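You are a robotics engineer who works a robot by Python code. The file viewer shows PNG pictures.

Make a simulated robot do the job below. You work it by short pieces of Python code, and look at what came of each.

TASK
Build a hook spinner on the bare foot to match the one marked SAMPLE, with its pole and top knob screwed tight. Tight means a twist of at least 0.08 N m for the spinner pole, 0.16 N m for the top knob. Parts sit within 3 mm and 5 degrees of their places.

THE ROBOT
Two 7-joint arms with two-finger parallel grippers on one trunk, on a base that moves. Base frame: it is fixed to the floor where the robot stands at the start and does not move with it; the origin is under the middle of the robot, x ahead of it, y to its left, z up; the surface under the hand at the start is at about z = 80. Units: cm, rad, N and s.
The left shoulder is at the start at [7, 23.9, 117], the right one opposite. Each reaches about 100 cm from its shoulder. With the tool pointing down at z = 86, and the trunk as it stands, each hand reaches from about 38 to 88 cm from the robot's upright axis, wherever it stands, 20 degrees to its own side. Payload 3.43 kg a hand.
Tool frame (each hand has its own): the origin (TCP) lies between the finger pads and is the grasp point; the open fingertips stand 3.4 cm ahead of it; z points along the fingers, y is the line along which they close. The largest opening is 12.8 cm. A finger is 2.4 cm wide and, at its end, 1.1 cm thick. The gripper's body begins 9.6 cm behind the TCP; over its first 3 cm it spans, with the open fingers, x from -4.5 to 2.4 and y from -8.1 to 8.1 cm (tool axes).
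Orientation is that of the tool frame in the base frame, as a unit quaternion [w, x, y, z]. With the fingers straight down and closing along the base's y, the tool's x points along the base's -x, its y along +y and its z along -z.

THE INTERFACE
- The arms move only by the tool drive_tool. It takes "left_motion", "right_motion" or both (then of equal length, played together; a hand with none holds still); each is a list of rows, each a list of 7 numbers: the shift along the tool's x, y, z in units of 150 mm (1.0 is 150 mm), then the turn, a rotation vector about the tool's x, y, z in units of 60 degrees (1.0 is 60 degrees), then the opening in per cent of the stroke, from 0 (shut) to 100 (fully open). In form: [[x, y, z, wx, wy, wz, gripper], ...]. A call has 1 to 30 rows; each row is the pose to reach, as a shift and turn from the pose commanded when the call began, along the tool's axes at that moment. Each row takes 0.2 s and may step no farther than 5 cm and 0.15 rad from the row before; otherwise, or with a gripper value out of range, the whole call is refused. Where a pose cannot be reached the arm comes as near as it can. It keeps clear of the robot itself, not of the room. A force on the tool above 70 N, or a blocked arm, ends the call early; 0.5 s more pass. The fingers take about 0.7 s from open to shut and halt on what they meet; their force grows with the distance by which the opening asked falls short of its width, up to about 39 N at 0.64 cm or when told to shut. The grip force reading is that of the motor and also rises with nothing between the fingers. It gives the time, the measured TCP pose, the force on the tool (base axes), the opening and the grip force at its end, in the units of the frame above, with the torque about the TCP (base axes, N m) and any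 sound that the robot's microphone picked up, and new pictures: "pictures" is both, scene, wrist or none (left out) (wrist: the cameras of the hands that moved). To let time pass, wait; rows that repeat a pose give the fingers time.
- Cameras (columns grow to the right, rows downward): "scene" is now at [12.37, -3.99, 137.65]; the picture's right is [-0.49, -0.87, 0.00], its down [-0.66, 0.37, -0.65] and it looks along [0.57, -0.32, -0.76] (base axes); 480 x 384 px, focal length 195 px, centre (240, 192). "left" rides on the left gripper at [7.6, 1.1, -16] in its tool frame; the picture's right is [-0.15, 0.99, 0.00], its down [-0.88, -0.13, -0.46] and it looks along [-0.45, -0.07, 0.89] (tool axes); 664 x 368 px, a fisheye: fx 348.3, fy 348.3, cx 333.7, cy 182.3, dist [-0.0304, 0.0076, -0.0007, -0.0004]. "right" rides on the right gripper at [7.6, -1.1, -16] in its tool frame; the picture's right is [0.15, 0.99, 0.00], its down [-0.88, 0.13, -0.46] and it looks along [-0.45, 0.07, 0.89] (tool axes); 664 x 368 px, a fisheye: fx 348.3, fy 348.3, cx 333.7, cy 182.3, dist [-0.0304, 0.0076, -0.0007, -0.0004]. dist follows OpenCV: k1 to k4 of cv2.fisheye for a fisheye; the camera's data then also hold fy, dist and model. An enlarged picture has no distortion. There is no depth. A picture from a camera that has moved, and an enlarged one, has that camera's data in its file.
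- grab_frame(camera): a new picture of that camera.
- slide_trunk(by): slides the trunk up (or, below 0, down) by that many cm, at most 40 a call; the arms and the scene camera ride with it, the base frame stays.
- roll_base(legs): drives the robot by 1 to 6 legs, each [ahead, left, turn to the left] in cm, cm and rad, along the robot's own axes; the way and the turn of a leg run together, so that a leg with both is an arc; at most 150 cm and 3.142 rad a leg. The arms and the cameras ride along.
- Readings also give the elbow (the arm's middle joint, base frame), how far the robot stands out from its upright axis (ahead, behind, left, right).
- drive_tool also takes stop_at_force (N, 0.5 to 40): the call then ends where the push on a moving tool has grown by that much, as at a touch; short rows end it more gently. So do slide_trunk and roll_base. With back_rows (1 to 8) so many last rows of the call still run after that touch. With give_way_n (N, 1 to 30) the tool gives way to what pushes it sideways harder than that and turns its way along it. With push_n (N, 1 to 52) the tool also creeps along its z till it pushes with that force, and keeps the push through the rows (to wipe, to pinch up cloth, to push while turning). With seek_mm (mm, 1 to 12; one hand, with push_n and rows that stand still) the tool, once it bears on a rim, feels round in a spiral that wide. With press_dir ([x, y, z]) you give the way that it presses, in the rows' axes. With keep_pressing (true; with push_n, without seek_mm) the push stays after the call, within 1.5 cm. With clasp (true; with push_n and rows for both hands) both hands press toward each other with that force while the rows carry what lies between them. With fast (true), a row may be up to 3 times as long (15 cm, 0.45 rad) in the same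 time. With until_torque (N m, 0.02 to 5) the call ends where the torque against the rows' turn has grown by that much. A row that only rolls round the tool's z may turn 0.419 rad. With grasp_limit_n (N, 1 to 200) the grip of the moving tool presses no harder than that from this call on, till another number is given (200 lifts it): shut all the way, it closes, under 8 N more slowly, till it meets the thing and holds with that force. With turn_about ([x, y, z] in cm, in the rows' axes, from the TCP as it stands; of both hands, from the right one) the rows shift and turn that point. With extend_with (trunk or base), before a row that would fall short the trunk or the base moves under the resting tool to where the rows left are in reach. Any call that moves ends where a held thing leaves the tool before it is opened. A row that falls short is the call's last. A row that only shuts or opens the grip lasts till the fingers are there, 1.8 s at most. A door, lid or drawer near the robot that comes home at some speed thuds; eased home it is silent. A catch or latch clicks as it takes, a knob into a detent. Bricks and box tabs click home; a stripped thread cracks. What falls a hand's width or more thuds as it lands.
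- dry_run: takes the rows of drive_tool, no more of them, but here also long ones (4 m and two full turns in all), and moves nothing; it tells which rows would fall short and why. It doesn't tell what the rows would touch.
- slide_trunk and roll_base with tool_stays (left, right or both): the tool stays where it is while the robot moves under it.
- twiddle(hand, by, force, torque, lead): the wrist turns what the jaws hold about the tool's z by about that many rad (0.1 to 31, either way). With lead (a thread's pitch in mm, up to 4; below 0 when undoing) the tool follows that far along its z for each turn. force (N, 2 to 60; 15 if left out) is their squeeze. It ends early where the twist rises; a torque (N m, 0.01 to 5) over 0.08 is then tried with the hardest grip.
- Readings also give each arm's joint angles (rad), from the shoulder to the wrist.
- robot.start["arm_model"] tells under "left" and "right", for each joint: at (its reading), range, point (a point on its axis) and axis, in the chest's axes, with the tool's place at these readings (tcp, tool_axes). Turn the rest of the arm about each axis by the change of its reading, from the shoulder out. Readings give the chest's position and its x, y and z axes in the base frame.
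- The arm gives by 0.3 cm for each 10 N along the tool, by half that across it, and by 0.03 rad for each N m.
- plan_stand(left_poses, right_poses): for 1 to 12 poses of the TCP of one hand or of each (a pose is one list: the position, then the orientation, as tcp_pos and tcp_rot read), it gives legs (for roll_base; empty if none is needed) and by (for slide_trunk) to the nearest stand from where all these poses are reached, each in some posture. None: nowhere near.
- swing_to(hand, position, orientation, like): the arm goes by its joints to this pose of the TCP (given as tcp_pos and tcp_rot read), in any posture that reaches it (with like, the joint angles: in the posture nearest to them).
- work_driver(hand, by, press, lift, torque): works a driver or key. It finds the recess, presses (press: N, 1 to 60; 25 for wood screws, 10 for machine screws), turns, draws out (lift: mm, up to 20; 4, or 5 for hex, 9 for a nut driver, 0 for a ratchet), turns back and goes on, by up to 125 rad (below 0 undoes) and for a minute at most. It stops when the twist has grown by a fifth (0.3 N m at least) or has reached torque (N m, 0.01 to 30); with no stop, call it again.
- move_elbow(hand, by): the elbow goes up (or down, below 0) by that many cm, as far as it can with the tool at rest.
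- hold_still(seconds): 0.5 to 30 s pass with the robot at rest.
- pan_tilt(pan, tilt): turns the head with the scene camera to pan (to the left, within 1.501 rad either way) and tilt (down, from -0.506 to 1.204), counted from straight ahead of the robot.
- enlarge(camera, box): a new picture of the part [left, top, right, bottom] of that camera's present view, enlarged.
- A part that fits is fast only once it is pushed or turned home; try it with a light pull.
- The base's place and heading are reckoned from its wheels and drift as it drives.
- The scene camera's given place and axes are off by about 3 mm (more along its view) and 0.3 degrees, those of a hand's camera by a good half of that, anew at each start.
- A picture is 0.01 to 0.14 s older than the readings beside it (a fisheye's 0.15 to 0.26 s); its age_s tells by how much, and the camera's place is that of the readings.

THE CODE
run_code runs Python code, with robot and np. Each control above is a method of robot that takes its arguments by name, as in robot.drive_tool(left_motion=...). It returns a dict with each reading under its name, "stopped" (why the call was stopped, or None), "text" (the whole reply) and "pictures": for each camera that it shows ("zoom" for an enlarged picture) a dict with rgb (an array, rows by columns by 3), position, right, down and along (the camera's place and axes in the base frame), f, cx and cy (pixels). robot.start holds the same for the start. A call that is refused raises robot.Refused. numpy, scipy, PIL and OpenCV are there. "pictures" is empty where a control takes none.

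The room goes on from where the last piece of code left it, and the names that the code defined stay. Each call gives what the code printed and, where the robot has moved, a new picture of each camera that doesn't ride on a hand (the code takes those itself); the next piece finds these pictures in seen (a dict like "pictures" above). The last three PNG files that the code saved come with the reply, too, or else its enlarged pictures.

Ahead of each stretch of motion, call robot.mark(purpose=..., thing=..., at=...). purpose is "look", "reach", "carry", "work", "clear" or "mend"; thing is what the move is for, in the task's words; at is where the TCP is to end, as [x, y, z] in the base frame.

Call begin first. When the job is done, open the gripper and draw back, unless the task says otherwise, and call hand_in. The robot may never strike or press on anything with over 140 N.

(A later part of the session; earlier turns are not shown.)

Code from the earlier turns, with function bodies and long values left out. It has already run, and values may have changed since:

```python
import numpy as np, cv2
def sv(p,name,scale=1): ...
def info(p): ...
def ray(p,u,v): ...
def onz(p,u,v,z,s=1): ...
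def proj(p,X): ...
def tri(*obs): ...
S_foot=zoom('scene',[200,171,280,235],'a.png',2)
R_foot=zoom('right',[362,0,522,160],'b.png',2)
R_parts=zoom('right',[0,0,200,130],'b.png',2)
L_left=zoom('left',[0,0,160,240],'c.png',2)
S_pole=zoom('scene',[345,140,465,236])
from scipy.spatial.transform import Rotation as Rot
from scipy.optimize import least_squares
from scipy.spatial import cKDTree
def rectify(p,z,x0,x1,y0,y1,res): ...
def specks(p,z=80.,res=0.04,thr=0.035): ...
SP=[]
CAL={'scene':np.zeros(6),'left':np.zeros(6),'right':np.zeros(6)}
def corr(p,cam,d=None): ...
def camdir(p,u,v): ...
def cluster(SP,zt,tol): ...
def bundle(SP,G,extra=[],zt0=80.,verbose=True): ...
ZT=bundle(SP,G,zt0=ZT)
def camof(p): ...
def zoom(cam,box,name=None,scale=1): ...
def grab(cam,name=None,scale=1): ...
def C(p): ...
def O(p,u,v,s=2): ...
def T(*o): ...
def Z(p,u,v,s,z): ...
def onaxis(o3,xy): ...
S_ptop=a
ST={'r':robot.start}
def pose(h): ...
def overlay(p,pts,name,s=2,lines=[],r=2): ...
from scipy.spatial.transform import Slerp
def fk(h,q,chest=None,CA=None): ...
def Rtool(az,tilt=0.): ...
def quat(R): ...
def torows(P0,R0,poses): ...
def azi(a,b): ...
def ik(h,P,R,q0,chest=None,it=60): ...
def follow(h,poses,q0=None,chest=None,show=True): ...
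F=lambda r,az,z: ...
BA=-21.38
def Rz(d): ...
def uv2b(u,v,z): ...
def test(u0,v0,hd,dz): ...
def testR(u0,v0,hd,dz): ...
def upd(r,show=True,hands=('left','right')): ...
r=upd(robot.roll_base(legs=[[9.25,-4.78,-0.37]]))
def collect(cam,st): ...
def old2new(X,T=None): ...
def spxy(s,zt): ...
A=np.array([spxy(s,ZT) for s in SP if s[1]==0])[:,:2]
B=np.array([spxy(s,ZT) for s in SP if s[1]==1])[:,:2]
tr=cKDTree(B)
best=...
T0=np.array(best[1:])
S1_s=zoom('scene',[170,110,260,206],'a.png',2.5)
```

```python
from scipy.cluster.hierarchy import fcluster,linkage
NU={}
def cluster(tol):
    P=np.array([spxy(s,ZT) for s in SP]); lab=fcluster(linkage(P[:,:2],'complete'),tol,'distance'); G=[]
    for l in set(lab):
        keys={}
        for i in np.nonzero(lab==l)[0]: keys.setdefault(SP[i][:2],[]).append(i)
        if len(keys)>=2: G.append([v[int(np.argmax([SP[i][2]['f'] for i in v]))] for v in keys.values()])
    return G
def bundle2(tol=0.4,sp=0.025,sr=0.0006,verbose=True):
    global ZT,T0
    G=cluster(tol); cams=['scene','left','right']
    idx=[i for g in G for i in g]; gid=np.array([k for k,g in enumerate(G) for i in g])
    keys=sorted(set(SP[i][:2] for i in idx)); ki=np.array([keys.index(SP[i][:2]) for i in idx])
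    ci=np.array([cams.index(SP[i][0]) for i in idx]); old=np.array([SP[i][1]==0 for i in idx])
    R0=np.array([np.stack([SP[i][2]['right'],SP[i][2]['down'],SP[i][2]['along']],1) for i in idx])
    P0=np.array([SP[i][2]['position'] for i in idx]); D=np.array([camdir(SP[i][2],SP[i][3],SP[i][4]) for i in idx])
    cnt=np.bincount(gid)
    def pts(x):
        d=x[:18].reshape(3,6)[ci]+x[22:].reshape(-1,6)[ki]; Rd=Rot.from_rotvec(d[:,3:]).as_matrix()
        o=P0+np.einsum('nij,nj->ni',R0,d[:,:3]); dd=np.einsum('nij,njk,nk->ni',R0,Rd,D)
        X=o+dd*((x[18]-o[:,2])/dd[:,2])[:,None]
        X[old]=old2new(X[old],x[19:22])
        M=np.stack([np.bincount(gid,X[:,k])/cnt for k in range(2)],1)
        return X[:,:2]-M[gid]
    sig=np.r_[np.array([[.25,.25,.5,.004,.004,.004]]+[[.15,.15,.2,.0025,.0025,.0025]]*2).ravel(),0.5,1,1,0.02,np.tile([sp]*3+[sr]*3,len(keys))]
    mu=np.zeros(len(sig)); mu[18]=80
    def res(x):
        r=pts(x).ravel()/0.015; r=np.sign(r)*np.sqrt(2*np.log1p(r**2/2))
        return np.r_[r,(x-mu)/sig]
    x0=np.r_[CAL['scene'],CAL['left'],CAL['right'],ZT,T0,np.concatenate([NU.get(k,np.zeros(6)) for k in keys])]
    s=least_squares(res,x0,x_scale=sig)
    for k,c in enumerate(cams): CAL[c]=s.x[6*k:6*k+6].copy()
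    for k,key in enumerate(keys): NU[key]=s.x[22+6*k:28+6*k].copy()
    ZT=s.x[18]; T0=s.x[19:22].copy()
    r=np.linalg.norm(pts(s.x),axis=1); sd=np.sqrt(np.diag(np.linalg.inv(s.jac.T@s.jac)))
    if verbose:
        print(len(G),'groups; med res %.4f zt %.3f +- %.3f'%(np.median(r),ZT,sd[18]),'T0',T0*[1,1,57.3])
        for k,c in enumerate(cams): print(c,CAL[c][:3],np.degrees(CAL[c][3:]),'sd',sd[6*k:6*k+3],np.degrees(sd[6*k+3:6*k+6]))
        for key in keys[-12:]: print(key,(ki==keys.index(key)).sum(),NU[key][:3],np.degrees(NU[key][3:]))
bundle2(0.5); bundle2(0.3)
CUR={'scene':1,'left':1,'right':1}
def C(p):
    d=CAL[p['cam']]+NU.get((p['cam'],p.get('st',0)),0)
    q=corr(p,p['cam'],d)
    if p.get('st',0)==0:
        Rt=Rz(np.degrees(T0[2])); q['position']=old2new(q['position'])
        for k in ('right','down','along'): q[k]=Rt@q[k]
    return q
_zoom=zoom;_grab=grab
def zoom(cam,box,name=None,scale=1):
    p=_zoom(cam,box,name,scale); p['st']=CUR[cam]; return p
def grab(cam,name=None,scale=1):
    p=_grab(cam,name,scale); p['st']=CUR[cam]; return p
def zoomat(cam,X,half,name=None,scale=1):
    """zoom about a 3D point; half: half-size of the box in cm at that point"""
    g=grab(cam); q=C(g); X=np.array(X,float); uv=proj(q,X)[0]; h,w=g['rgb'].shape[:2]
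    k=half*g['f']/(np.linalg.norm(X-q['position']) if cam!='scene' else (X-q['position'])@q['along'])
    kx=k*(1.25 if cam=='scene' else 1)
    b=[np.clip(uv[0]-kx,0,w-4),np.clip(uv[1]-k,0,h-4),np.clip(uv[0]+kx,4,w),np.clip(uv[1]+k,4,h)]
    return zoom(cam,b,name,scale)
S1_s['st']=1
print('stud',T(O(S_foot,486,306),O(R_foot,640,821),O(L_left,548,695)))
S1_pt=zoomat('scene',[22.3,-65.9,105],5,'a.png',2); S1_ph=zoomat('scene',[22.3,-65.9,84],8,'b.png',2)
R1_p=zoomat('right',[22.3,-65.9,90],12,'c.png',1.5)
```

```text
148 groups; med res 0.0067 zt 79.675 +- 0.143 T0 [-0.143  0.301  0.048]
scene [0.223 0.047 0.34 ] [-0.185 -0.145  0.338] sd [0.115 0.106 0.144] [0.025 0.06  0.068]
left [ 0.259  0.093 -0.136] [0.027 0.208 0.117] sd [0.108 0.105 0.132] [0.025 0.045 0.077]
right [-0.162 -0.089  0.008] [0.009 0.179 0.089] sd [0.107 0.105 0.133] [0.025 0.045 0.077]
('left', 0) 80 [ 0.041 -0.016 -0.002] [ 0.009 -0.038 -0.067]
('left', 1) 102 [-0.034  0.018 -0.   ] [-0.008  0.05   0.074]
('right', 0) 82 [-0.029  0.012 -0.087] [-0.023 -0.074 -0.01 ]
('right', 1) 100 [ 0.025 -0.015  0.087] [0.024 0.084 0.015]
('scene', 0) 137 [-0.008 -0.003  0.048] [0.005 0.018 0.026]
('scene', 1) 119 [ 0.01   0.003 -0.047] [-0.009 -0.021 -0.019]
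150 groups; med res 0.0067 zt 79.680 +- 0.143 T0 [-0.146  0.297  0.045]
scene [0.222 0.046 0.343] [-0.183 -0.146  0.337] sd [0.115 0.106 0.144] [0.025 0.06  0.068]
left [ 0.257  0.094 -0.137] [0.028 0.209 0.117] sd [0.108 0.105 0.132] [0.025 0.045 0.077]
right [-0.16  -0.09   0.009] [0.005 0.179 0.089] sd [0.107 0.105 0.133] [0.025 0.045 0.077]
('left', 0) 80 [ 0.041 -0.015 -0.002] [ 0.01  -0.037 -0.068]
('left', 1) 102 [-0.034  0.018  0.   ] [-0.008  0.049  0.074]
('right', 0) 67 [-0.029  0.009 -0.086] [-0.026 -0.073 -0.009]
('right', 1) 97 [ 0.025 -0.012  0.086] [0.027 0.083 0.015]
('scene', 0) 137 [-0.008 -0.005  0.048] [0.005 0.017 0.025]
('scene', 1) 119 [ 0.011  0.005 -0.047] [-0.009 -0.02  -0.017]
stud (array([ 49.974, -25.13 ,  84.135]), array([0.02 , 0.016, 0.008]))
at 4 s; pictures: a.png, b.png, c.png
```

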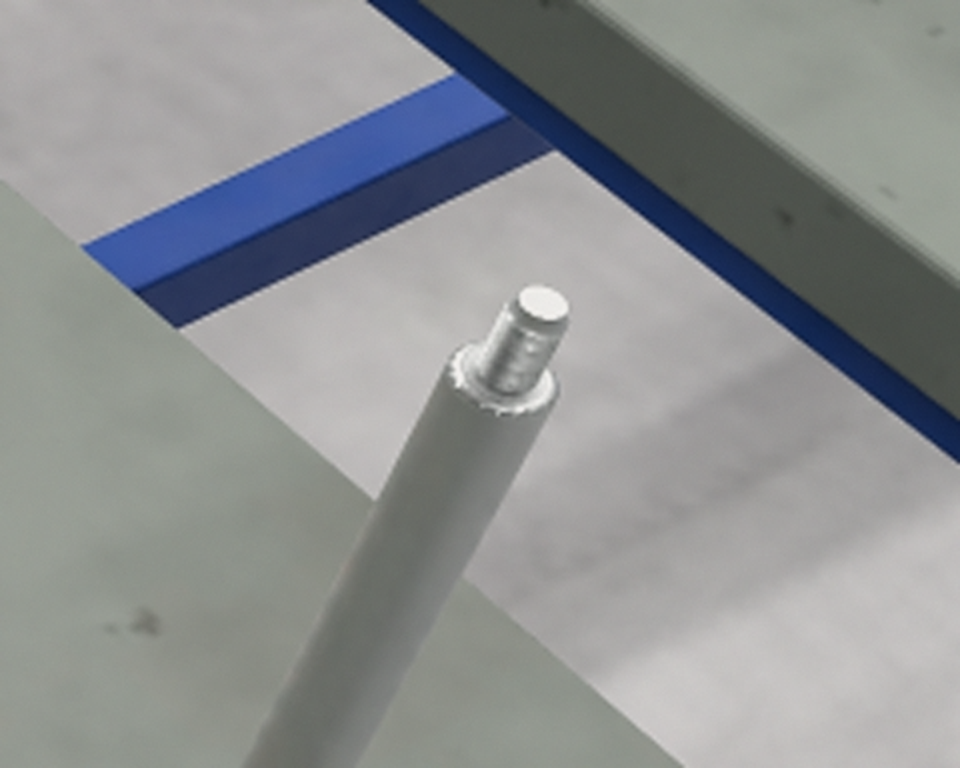

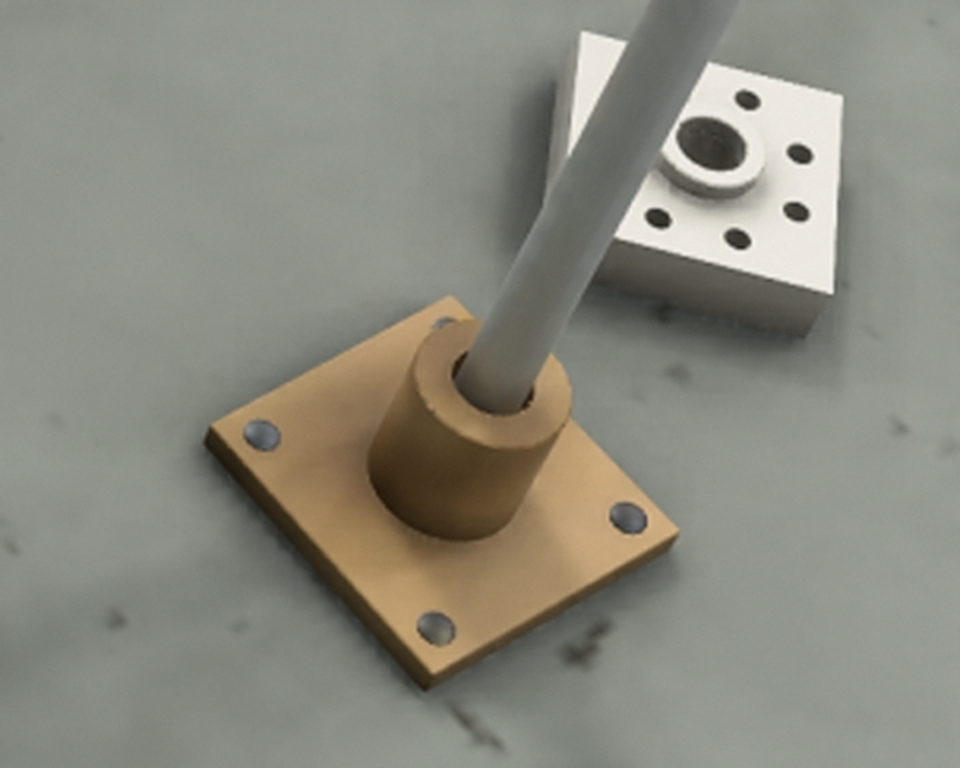

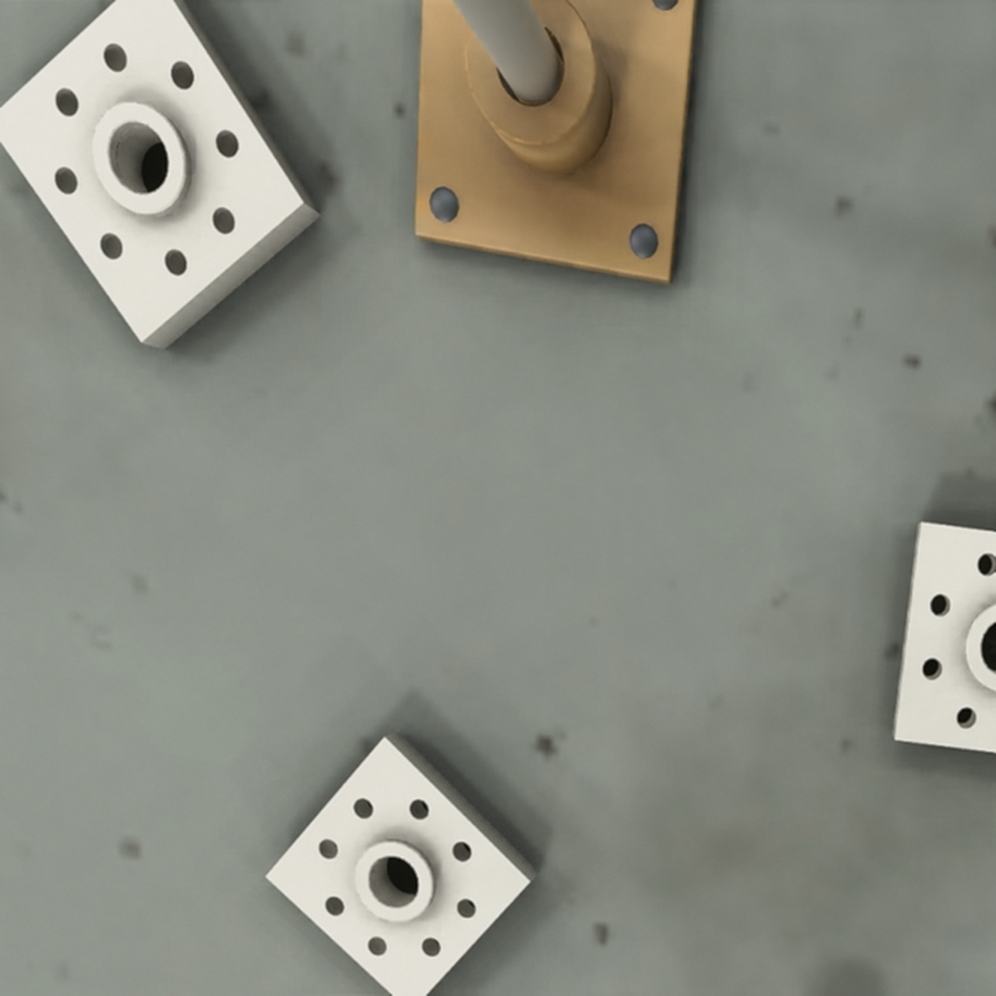

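```python
bundle2(0.3,0.07,0.0012)
def B2(v=True): bundle2(0.35,0.07,0.0012,v)
print('stud',T(O(S_foot,486,306),O(R_foot,640,821),O(L_left,548,695)))
print('holder top',T(O(S_pole,339,526),O(R_parts,869,320),O(S1_ph,493,381),O(R1_p,530,62,1.5)))
print('pole top',T(O(S_ptop,550,331),O(S1_pt,543,302)))
PH=T(O(S_pole,339,526),O(R_parts,869,320),O(S1_ph,493,381),O(R1_p,530,62,1.5))[0][:2]
print(onaxis(O(S1_pt,543,302),PH),onaxis(O(S_ptop,550,331),PH))
print('dia',np.linalg.norm(Z(S1_pt,445,362,2,105)-Z(S1_pt,561,398,2,105)))
P0,R0=pose('right')
Rp=Rtool(158.6)
r=robot.dry_run(right_motion=torows(P0,R0,[(np.array([*PH,114.]),Rp,35),(np.array([*PH,103.]),Rp,35),(np.array([*PH,109.5]),Rp,35),(F(0,0,109.5),Rp,35),(F(0,0,105),Rp,35)]))
print(r['text'])
```

```text
150 groups; med res 0.0066 zt 79.912 +- 0.182 T0 [-0.154  0.183  0.043]
scene [ 0.175 -0.049  0.534] [-0.176 -0.147  0.324] sd [0.125 0.123 0.177] [0.048 0.073 0.08 ]
left [ 0.12   0.039 -0.134] [0.025 0.195 0.106] sd [0.125 0.112 0.136] [0.047 0.058 0.084]
right [-0.036 -0.05   0.056] [0.    0.167 0.08 ] sd [0.122 0.11  0.138] [0.047 0.058 0.084]
('left', 0) 80 [ 0.055  0.    -0.035] [ 0.009 -0.024 -0.063]
('left', 1) 102 [-0.029  0.008  0.019] [-0.003  0.069  0.087]
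('right', 0) 67 [-0.031  0.019 -0.114] [-0.03  -0.063 -0.005]
('right', 1) 97 [ 0.023 -0.03   0.121] [0.03  0.101 0.024]
('scene', 0) 137 [-0.001 -0.028  0.032] [-0.001  0.012  0.035]
('scene', 1) 119 [ 0.015  0.024 -0.021] [-0.015 -0.025 -0.005]
stud (array([ 49.979, -25.197,  84.344]), array([0.02 , 0.016, 0.007]))
holder top (array([ 22.27 , -65.868,  84.394]), array([0.01 , 0.025, 0.015, 0.012]))
pole top (array([ 22.261, -65.897, 106.634]), array([0.001, 0.001]))
(array([ 22.26 , -65.869, 106.657]), np.float64(0.010503923507006236)) (array([ 22.256, -65.871, 106.648]), np.float64(0.014449377640783944))
dia 1.4567238352326426
every row is in reach
at 4 s; pictures: scene
```

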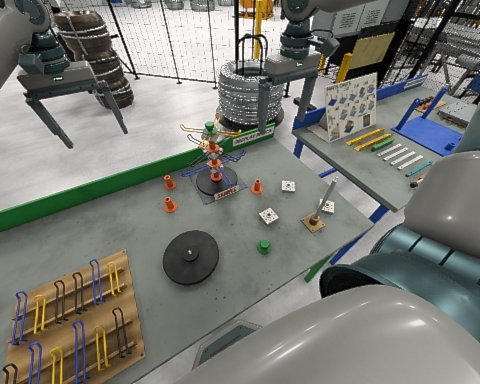

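```python
GR={'left':100.,'right':100.}
def pct(cm): return cm/12.8*100
def path(P0,R0,g0,wps,vmax=3.8,wmax=0.125,rnd=4.,ease=True,nmin=2):
    """wps: list of (P,R,g). Rounded polyline with eased speed -> list of (P,R,g)"""
    Ps=[np.array(P0,float)]+[np.array(w[0],float) for w in wps]; Rs=[R0]+[w[1] for w in wps]; gs=[g0]+[w[2] for w in wps]
    cost=[max(np.linalg.norm(Ps[i+1]-Ps[i])/vmax,np.linalg.norm(Rot.from_matrix(Rs[i].T@Rs[i+1]).as_rotvec())/wmax,1e-3) for i in range(len(wps))]
    s=np.r_[0,np.cumsum(cost)]; sl=Slerp(s,Rot.from_matrix(np.array(Rs)))
    PP=np.array(Ps); lin=lambda t: np.array([np.interp(t,s,PP[:,k]) for k in range(3)])
    def pos(t):
        for i in range(1,len(s)-1):
            a=min(0.45*cost[i-1],cost[i-1]*rnd/max(np.linalg.norm(PP[i]-PP[i-1]),1e-6)); b=min(0.45*cost[i],cost[i]*rnd/max(np.linalg.norm(PP[i+1]-PP[i]),1e-6))
            if s[i]-a<t<s[i]+b:
                w=(t-(s[i]-a))/(a+b); return (1-w)**2*lin(s[i]-a)+2*w*(1-w)*PP[i]+w*w*lin(s[i]+b)
        return lin(t)
    n=max(nmin,int(np.ceil(s[-1]+(2 if ease else 0))))
    while True:
        v=np.ones(n)
        if ease and n>=4: v[0]=0.35;v[1]=0.75;v[-2]=min(v[-2],0.65);v[-1]=0.25
        ts=np.minimum(np.cumsum(v)/v.sum()*s[-1],s[-1])
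        out=[(pos(t),sl(t).as_matrix(),float(np.interp(t,s,gs))) for t in ts]
        pr=[(Ps[0],R0,g0)]+out
        if all(np.linalg.norm(b[0]-a[0])<4.8 and np.linalg.norm(Rot.from_matrix(a[1].T@b[1]).as_rotvec())<0.145 for a,b in zip(pr,pr[1:])): return out
        n+=1
CMD={}
def play(tracks,show=True,**kw):
    """tracks: {hand:(P0,R0,[(P,R,g),...])}"""
    n=max(len(t[2]) for t in tracks.values())
    tr={h:[t[0],t[1],list(t[2])+[t[2][-1]]*(n-len(t[2]))] for h,t in tracks.items()}
    nch=int(np.ceil(n/30)); cuts=np.linspace(0,n,nch+1).round().astype(int)
    for a,b in zip(cuts,cuts[1:]):
        args={h+'_motion':torows(t[0],t[1],t[2][a:b]) for h,t in tr.items()}
        r=robot.drive_tool(**args,**kw); upd(r,show and (b==n or r['stopped'] is not None),hands=tuple(tr))
        for h,t in tr.items():
            t[0],t[1],GR[h]=t[2][b-1]; CMD[h]=(t[0],t[1]); CUR[h]=max(CUR.values())+1
        if r['stopped'] or 'short' in r['text']:
            if b!=n and not r['stopped']: upd(r,True,hands=tuple(tr))
            break
    return r
def track(h,wps,base=None,**kw):
    P0,R0=pose(h) if base is None else base
    wps=[(w[0],R0 if w[1] is None else w[1],GR[h] if w[2] is None else w[2]) for w in wps]
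    return (P0,R0,path(P0,R0,GR[h],wps,**kw))
def go(h,wps,base=None,pk={},**kw): return play({h:track(h,wps,base,**pk)},**kw)
def dry(h,wps):
    P0,R0=pose(h); return robot.dry_run(**{h+'_motion':torows(P0,R0,[(np.array(w[0],float),w[1],50) for w in wps])})['text']
FT=np.array([49.98,-25.20])
robot.mark(purpose='reach',thing='spinner pole',at=[*map(float,PH),102.])
r=go('right',[([*PH+[0.5,0],117],Rp,40),([*PH,112],Rp,30)])
R2_p=zoomat('right',[*PH,104],6,'a.png',1.5); S2_p=zoomat('scene',[*PH,108],8,'b.png',2)
```

```text
stopped: None t 8.1
right [ 22.29 -65.84 112.11] az 158.80 tilt 0.02 side 0.11 F [0.5, -0.8, -0.2] T [0.01, 0.01, 0.0] w 3.84 gf 0.0
   q [0.518, 1.852, -0.494, 2.286, 1.782, -1.438, 0.567] elbow [-11.78, -68.9, 139.54]
  > right joints allow a turn about the tool's z of: [2.443, -3.491]
at 8 s; pictures: scene, a.png, b.png
```

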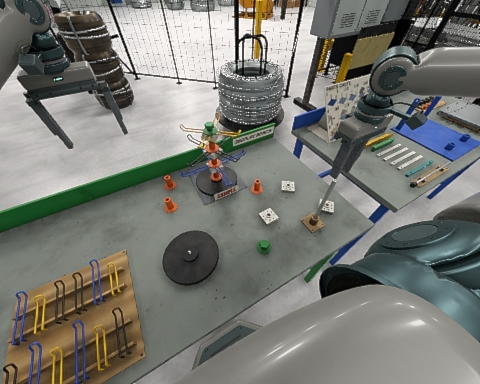

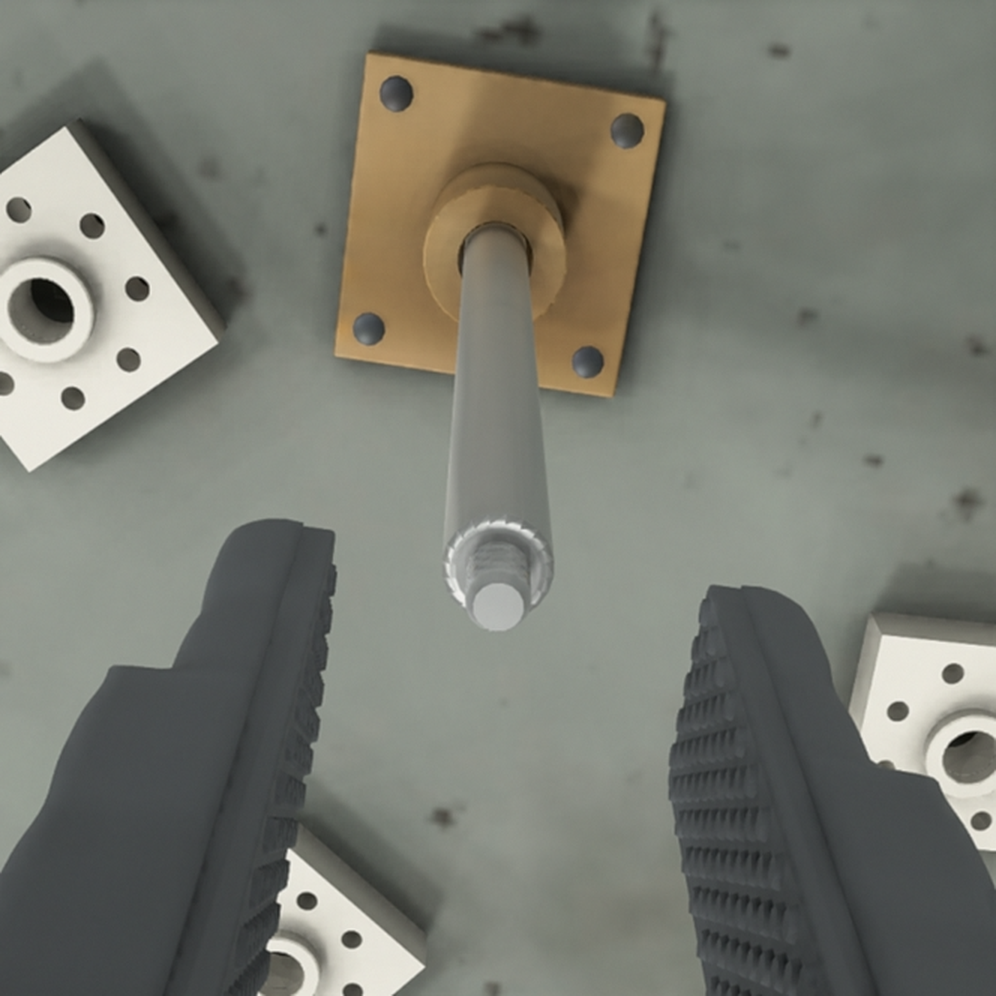

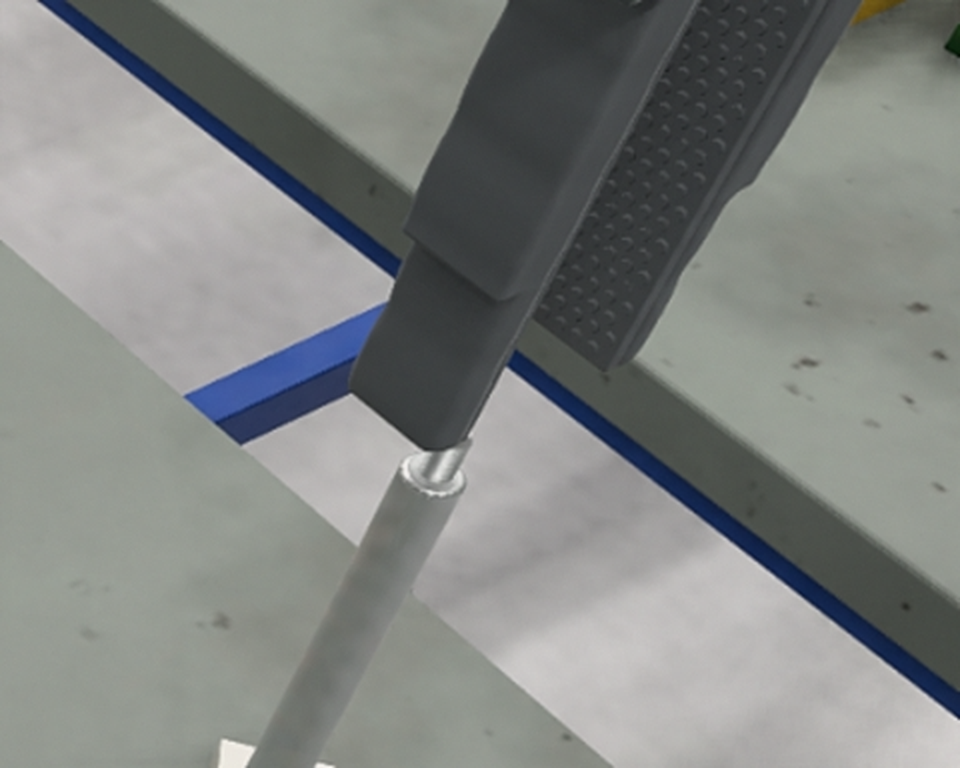

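```python
CAMT={'left':(np.array([7.6,1.1,-16]),),'right':(np.array([7.6,-1.1,-16]),)}
def Ct(p,h=None,PR=None):
    """picture's camera expressed in the tool frame (mount correction only)"""
    h=p['cam']; P,R=p['tool'] if PR is None else PR
    q=corr(p,h); q=dict(q); q['position']=R.T@(q['position']-P)
    for k in ('right','down','along'): q[k]=R.T@q[k]
    return q
def zoom(cam,box,name=None,scale=1):
    p=_zoom(cam,box,name,scale); p['st']=CUR[cam]
    if cam!='scene': p['tool']=pose(cam)
    return p
def Ot(p,u,v,s): return (Ct(p),(u+.5)/s-.5,(v+.5)/s-.5)
def truetool(h):
    """tool pose in the registered frame, from the registered camera pose"""
    g=grab(h); g['tool']=pose(h); a=C(g); b=Ct(g)
    Ra=np.stack([a['right'],a['down'],a['along']],1); Rb=np.stack([b['right'],b['down'],b['along']],1)
    R=Ra@Rb.T; return a['position']-R@b['position'],R
print(collect('right',CUR['right'])); B2()
R2_p['tool']=pose('right')
X,r_=T(O(S_ptop,550,331),O(S1_pt,543,302),O(R2_p,498,607,1.5)); print('pole top',X,r_)
Pt,Rt=truetool('right'); print(Pt,pose('right')[0]); print('top in tool',Rt.T@(X-Pt),'holder in tool',Rt.T@(np.array([*PH,84.4])-Pt))
for uv in [(333,531),(711,587)]: print(onz(*Ot(R2_p,*uv,1.5),3.4))
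print(Ct(R2_p)['position'])
```

```text
117
156 groups; med res 0.0067 zt 79.975 +- 0.165 T0 [-0.152  0.139  0.039]
scene [ 0.179 -0.084  0.588] [-0.173 -0.162  0.31 ] sd [0.121 0.118 0.166] [0.048 0.07  0.077]
left [ 0.092  0.031 -0.14 ] [0.021 0.202 0.089] sd [0.12  0.111 0.136] [0.047 0.057 0.08 ]
right [-0.004 -0.049  0.076] [-0.014  0.152  0.027] sd [0.118 0.11  0.137] [0.039 0.052 0.078]
('left', 0) 80 [ 0.055 -0.005 -0.045] [ 0.01  -0.023 -0.067]
('left', 1) 103 [-0.035  0.012  0.028] [-0.005  0.069  0.088]
('right', 0) 69 [-0.037  0.044 -0.131] [-0.019 -0.042  0.026]
('right', 1) 102 [0.006 0.    0.124] [0.042 0.122 0.061]
('right', 2) 56 [ 0.031 -0.055  0.017] [-0.027 -0.045 -0.081]
('scene', 0) 137 [-0.    -0.029  0.021] [-0.002  0.011  0.032]
('scene', 1) 120 [ 0.014  0.023 -0.01 ] [-0.014 -0.025 -0.004]
pole top [ 22.325 -65.871 106.679] [0.01  0.007 0.017]
[ 22.261 -65.817 112.074] [ 22.29 -65.84 112.11]
top in tool [-0.078 -0.032  5.395] holder in tool [-0.019 -0.064 27.674]
[ 1.196 -1.952  3.4  ]
[1.164 2.052 3.4  ]
[  7.49  -1.19 -15.76]
at 8 s; pictures: 184_zoom.png, 185_zoom.png, 186_zoom.png
```

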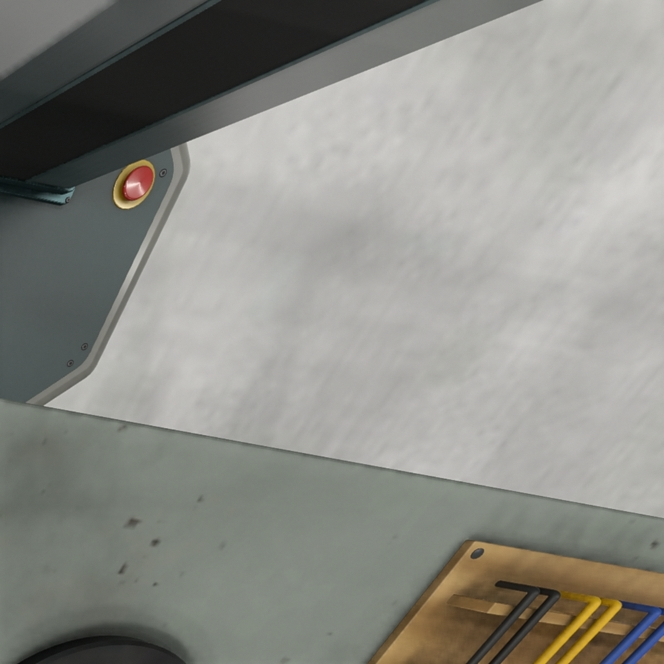

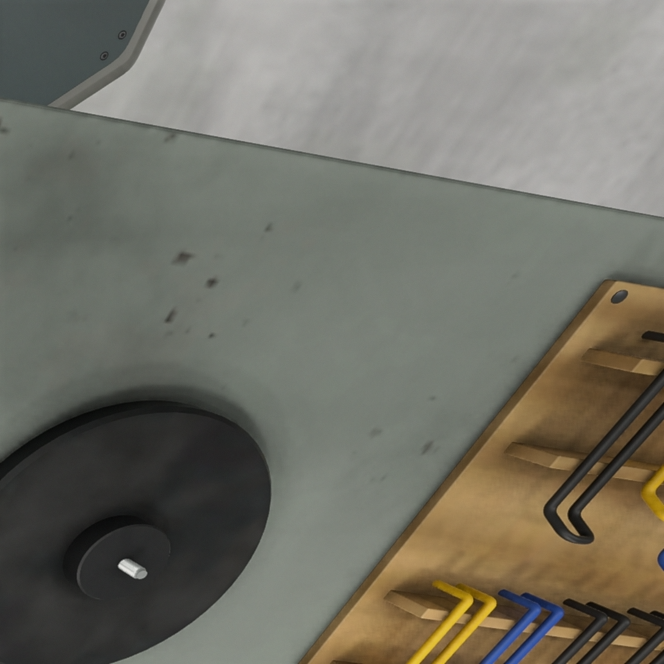

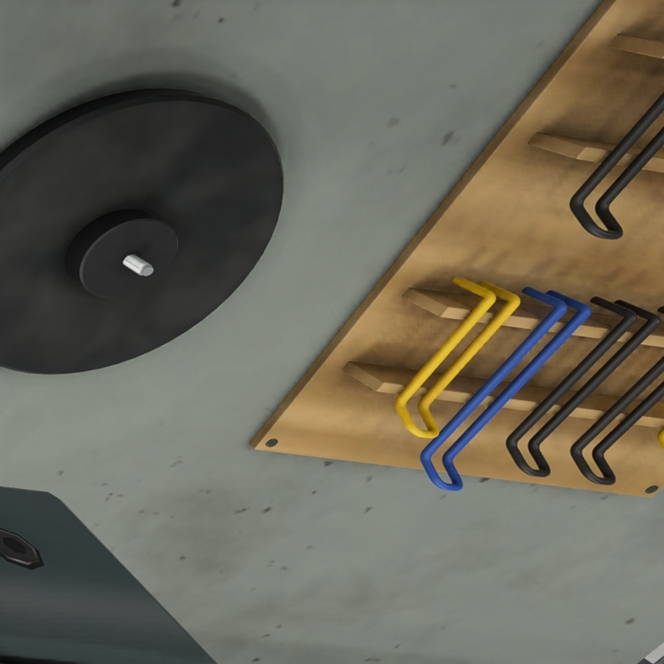

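```python
P0,R0=pose('right')
tgt=np.array([PH[0]+0.05,PH[1]-0.03,102.])
r=go('right',[(tgt,Rp,22)])
def grip(h,g,**kw):
    r=robot.drive_tool(**{h+'_motion':[[0,0,0,0,0,0,float(g)]]},**kw); GR[h]=g; CUR[h]=max(CUR.values())+1; return upd(r,hands=(h,))
r=grip('right',0)
robot.mark(purpose='carry',thing='spinner pole',at=[*map(float,FT),104.5])
r=go('right',[(tgt+[0,0,6.5],Rp,0)],base=CMD['right'],pk=dict(vmax=1.8))
a=zoomat('scene',[*PH,88],8,'a.png',2); b=zoomat('right',[*PH,98],6,'b.png',1.5)
```

```text
stopped: None t 9.7
right [ 22.28 -65.91 101.85] az 158.68 tilt 0.18 side -0.27 F [0.3, -0.5, 0.8] T [0.03, 0.0, 0.01] w 2.86 gf 0.0
   q [0.424, 1.773, -0.681, 2.299, 1.539, -1.265, 0.63] elbow [-9.98, -70.54, 136.25]
  > right joints allow a turn about the tool's z of: [2.269, -3.491]
stopped: None t 10.5
right [ 22.25 -65.92 101.85] az 158.57 tilt 0.09 side -0.13 F [1.0, 0.6, 0.1] T [0.06, -0.01, -0.02] w 1.33 gf 39.5
   q [0.424, 1.778, -0.686, 2.299, 1.541, -1.257, 0.628] elbow [-10.02, -70.31, 136.43]
  > right joints allow a turn about the tool's z of: [2.269, -3.491]
stopped: None t 12.0
right [ 22.26 -65.81 108.44] az 158.57 tilt 0.09 side -0.13 F [0.4, 0.0, -3.2] T [0.0, -0.01, 0.01] w 1.33 gf 39.3
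   q [0.485, 1.836, -0.567, 2.306, 1.695, -1.363, 0.593] elbow [-11.25, -69.39, 138.85]
  > right joints allow a turn about the tool's z of: [2.443, -3.491]
at 12 s; pictures: scene, a.png, b.png
```

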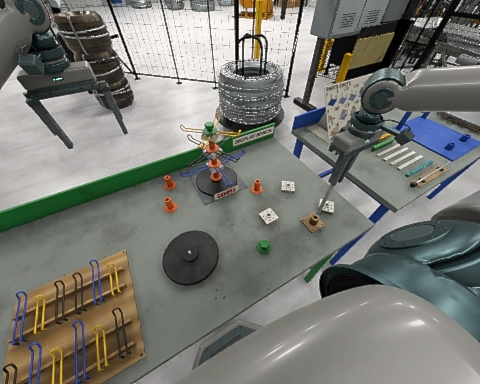

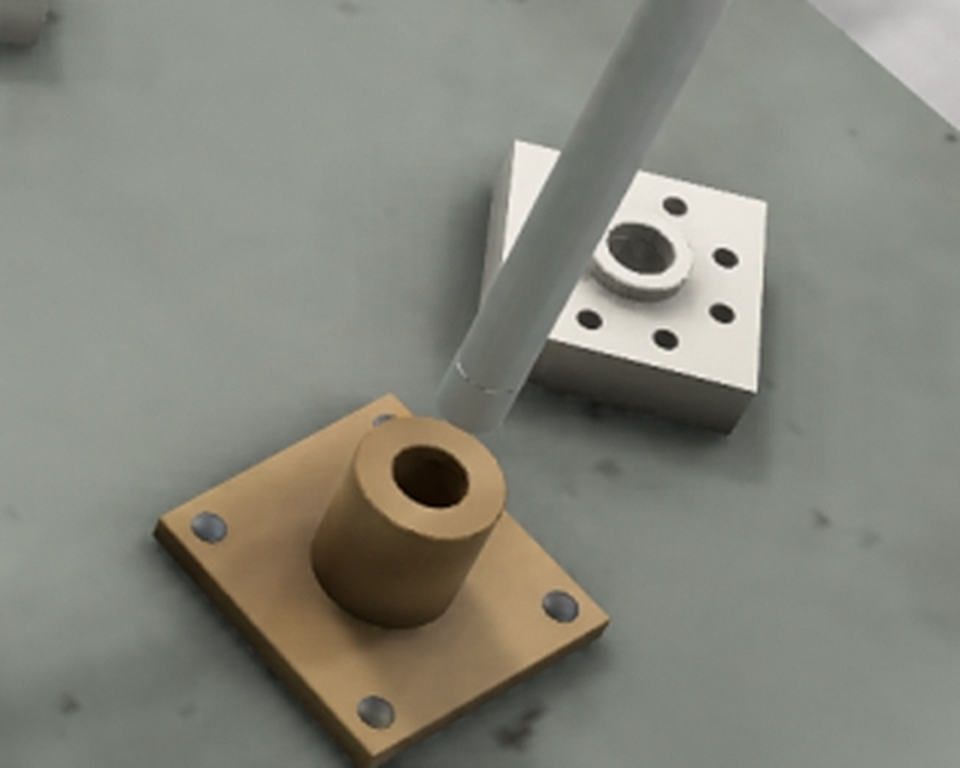

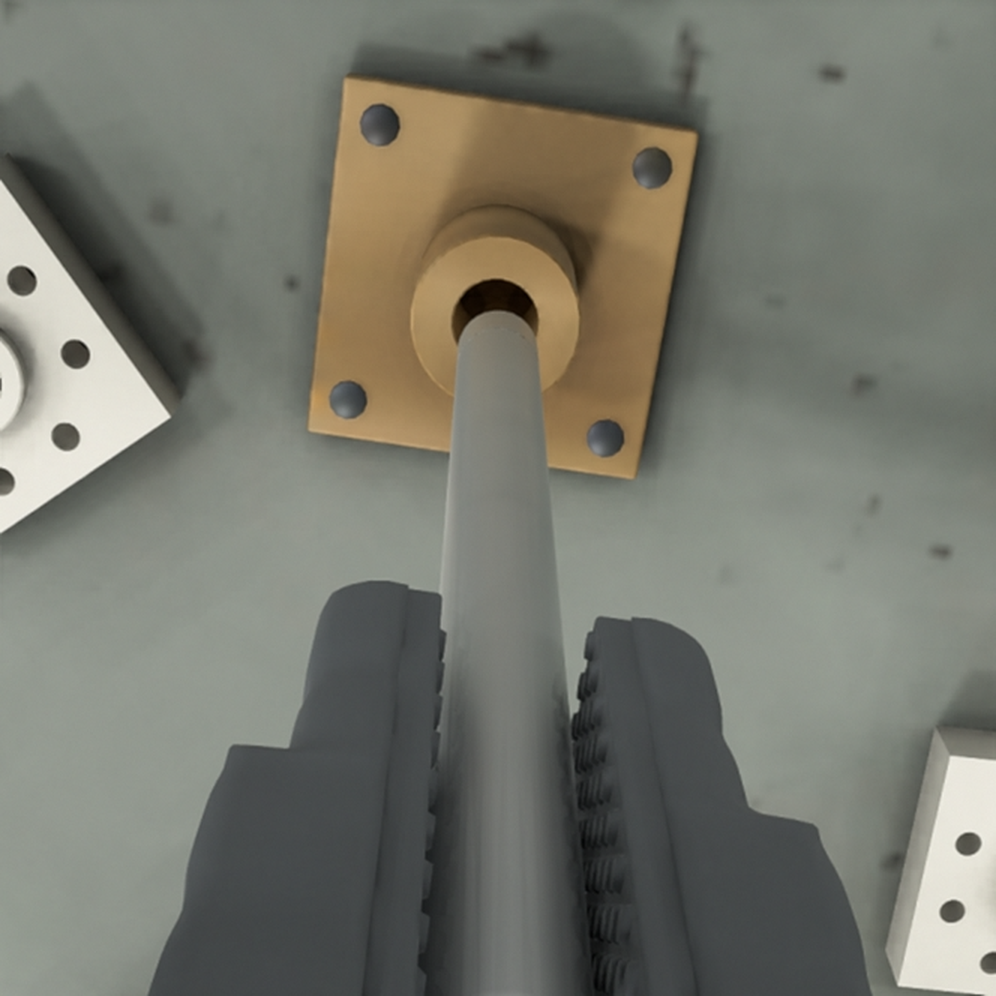

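```python
Rp2=Rtool(175)
print(dry('right',[([*FT,108.5],Rp2),([*FT,104],Rp2)]))
r=go('right',[([*FT,108.6],Rp2,0),([*FT,106.4],Rp2,0)],base=CMD['right'],pk=dict(rnd=2))
S3=zoomat('scene',[*FT,85.5],3.5,'a.png',2); R3=zoomat('right',[*FT,85.5],3.5,'b.png',1.5); L3=zoomat('left',[*FT,85.5],3.5,'c.png',1.5)
```

```text
every row is in reach
stopped: None t 16.2
right [ 50.1  -25.11 106.11] az 174.61 tilt 0.11 side -0.01 F [0.2, -0.1, -3.3] T [-0.01, -0.02, 0.01] w 1.33 gf 39.2
   q [1.471, 0.356, -1.436, 2.114, 1.536, -1.705, 1.471] elbow [39.97, -57.04, 125.68]
  > right joints allow a turn about the tool's z of: [1.571, -4.363]
at 16 s; pictures: scene, a.png, b.png, c.png
```

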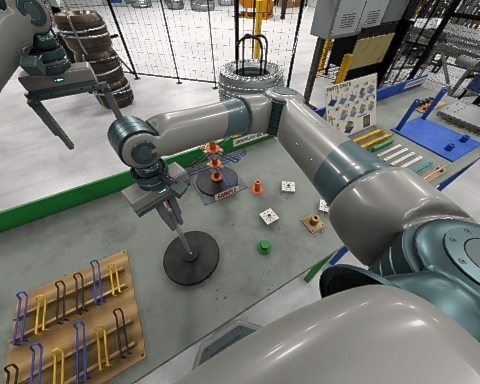

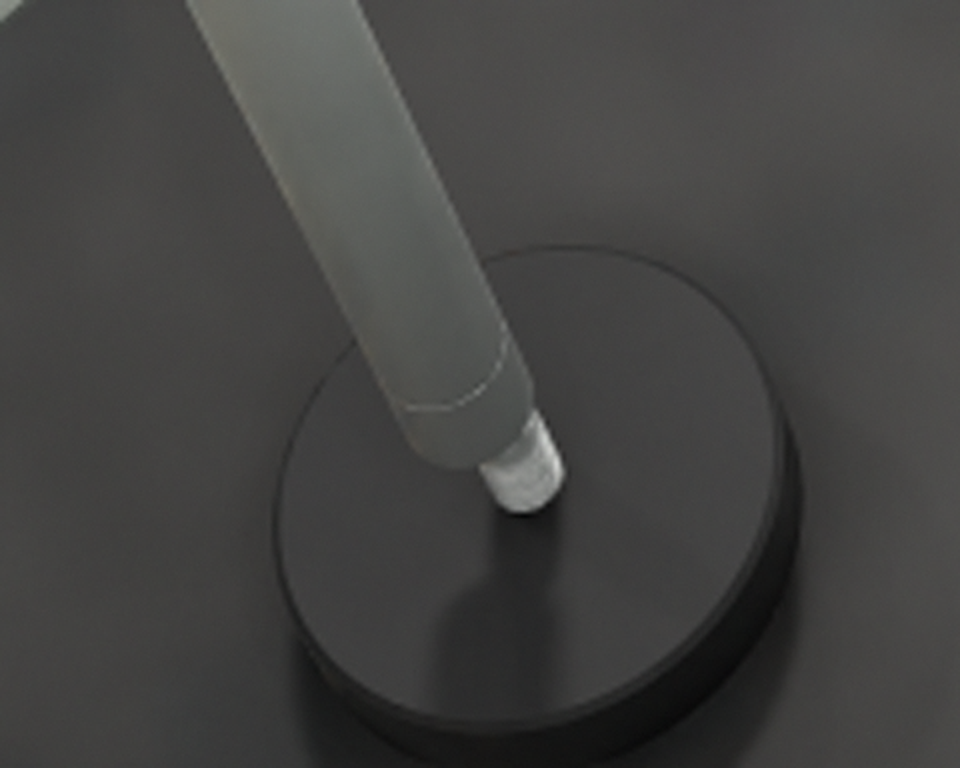

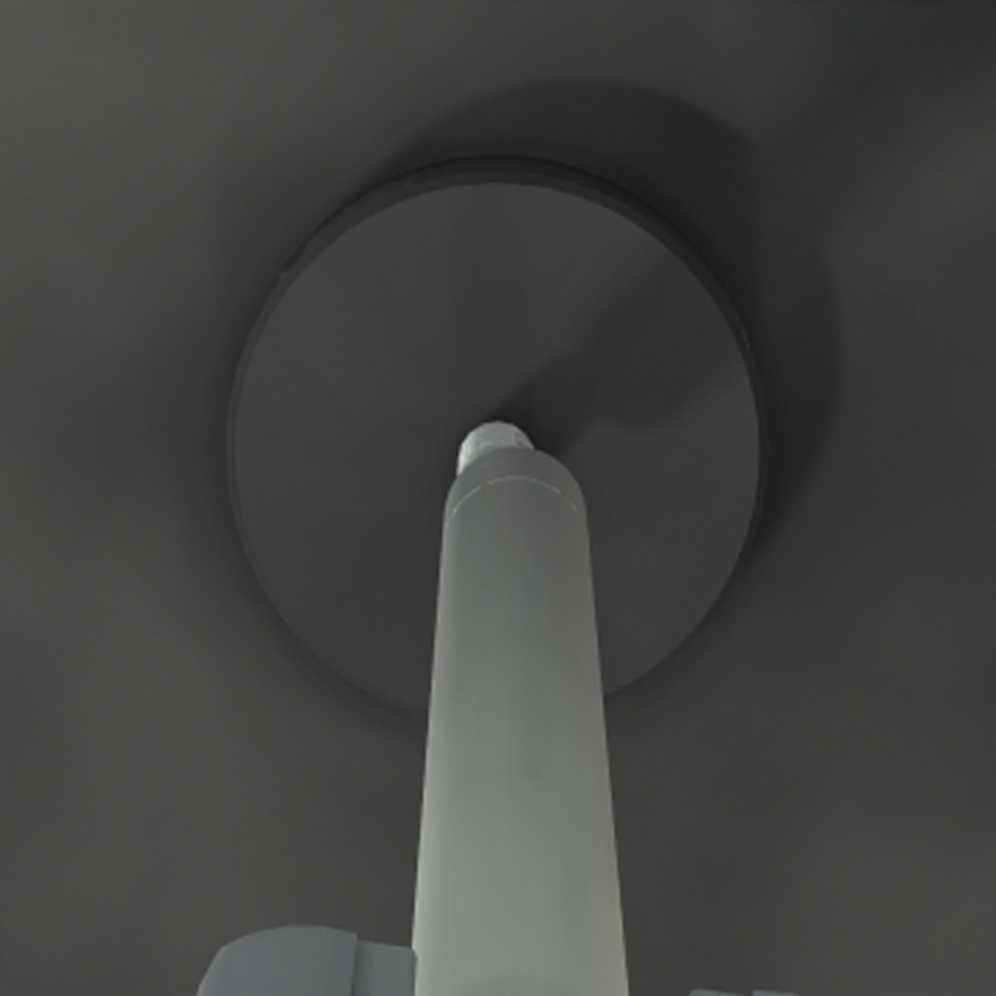

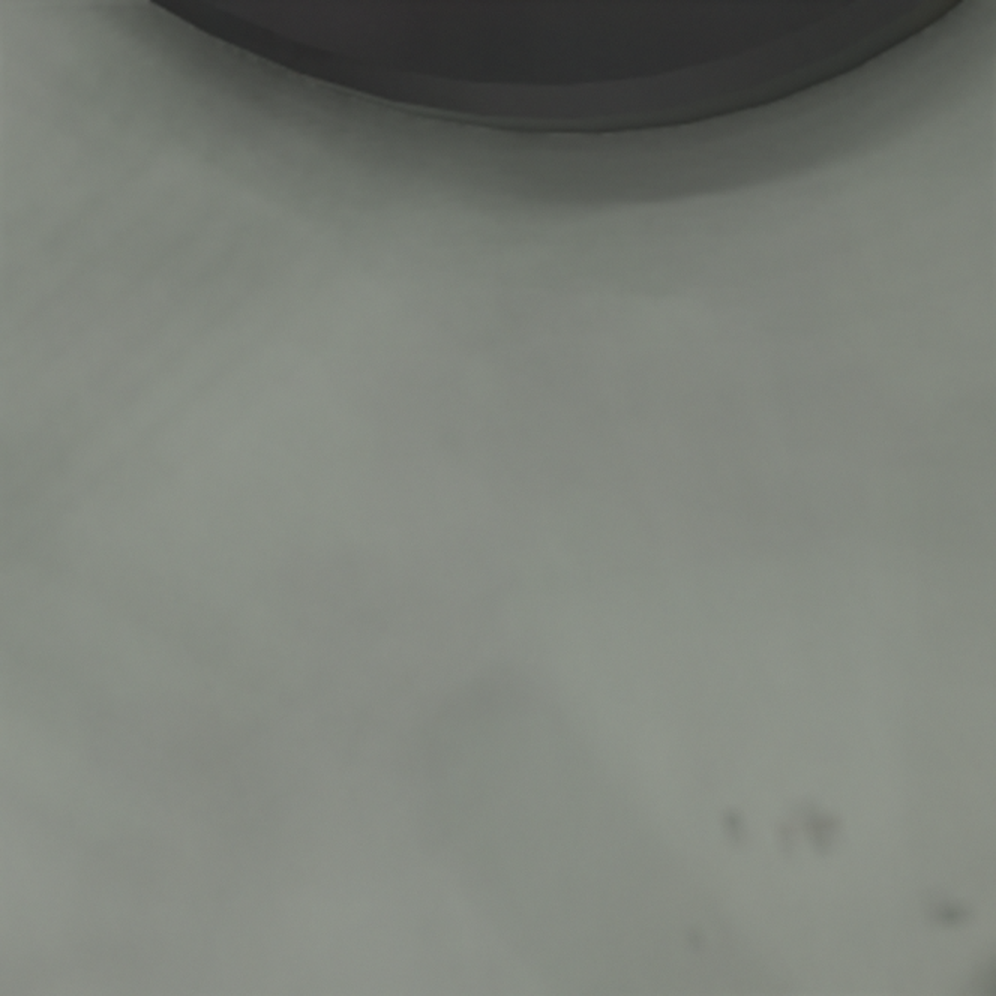

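```python
def reg(cam,v=False):
    n=collect(cam,CUR[cam]); B2(v); k=(cam,CUR[cam]); print(k,n,NU.get(k,np.zeros(6))[:3],np.degrees(NU.get(k,np.zeros(6))[3:]))
CUR['scene']=max(CUR.values())+1; S3['st']=CUR['scene']; collect('scene',CUR['scene']); reg('right',True)
def circ(c,r,n=48,a0=0,a1=360,ax=None):
    t=np.radians(np.linspace(a0,a1,n)); P=np.stack([r*np.cos(t),r*np.sin(t),0*t],1)
    if ax is not None: P=P@Rot.align_vectors([ax],[[0,0,1]])[0].as_matrix().T
    return np.array(c)+P
def linedist(o3,c,ax):
    o,d=ray(*o3); n=np.cross(d,ax); return abs((np.array(c)-o)@n)/np.linalg.norm(n)
def circdist(o3,c,r):
    X=onz(*o3,c[2]); return np.linalg.norm(X[:2]-c[:2])-r
sil=[O(S3,186,0),O(S3,395,405),O(S3,357,0),O(S3,525,370),O(R3,445,520,1.5),O(R3,412,940,1.5),O(R3,587,525,1.5),O(R3,626,985,1.5)]
rim=[O(S3,462,470),O(S3,430,463),O(S3,515,440),O(R3,515,447,1.5),O(R3,478,457,1.5),O(R3,560,462,1.5)]
Pt,Rt=truetool('right')
def res(x):
    c=x[:3]; ax=Pt-c; ax/=np.linalg.norm(ax)
    return [linedist(o,c,ax)-x[3] for o in sil]+[circdist(o,c,x[3]) for o in rim]
s=least_squares(res,[*FT,84.7,0.7]); print('pole bottom',s.x,np.round(s.fun,3),'tool',Pt)
sil2=[O(S3,487,487),O(S3,561,458),O(R3,457,465,1.5)]; rim2=[O(S3,527,513),O(S3,553,500),O(S3,500,506),O(R3,496,421,1.5),O(R3,470,432,1.5),O(R3,522,431,1.5)]
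s2=least_squares(lambda x:[linedist(o,x,np.array([0,0,1.]))-0.4 for o in sil2]+[circdist(o,x,0.4) for o in rim2],[*FT,82.9]); print('stud base',s2.x,np.round(s2.fun,3))
print('stud top',T(O(S_foot,486,306),O(R_foot,640,821),O(L_left,548,695)))
overlay(S3,[],'a.png',2,[circ(s.x[:3],s.x[3]),circ(s2.x,0.4)])
```

```text
175 groups; med res 0.0063 zt 80.014 +- 0.147 T0 [-0.137  0.095  0.036]
scene [ 0.147 -0.097  0.639] [-0.179 -0.158  0.323] sd [0.106 0.106 0.138] [0.04  0.059 0.064]
left [ 0.073  0.038 -0.122] [0.022 0.194 0.105] sd [0.111 0.11  0.134] [0.047 0.054 0.072]
right [ 0.043 -0.031  0.088] [-0.036  0.113  0.034] sd [0.104 0.101 0.131] [0.034 0.045 0.067]
('left', 0) 80 [ 0.058 -0.007 -0.052] [ 0.01  -0.023 -0.066]
('left', 1) 103 [-0.043  0.015  0.037] [-0.005  0.068  0.091]
('right', 0) 82 [-0.046  0.041 -0.126] [ 0.006 -0.01   0.036]
('right', 1) 94 [-0.016 -0.005  0.141] [0.064 0.152 0.072]
('right', 2) 65 [ 0.04  -0.038  0.03 ] [-0.002 -0.032 -0.069]
('right', 6) 94 [ 0.032 -0.005 -0.033] [-0.075 -0.085 -0.031]
('scene', 0) 141 [-0.006 -0.037  0.014] [0.004 0.018 0.033]
('scene', 1) 122 [0.011 0.015 0.001] [-0.007 -0.016  0.   ]
('scene', 7) 113 [ 0.006  0.014 -0.002] [-0.013 -0.016 -0.004]
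('right', 6) 147 [ 0.032 -0.005 -0.033] [-0.075 -0.085 -0.031]
pole bottom [ 50.201 -25.039  84.95    0.682] [ 0.01  -0.052  0.022  0.022 -0.009 -0.033  0.023  0.048  0.016 -0.004
  0.006 -0.027 -0.02  -0.002] tool [ 50.101 -25.105 106.148]
stud base [ 50.084 -25.246  82.871] [-0.001  0.023 -0.017 -0.003  0.016 -0.011 -0.009 -0.023  0.006]
stud top (array([ 50.019, -25.254,  84.437]), array([0.019, 0.015, 0.007]))
at 16 s; pictures: a.png
```

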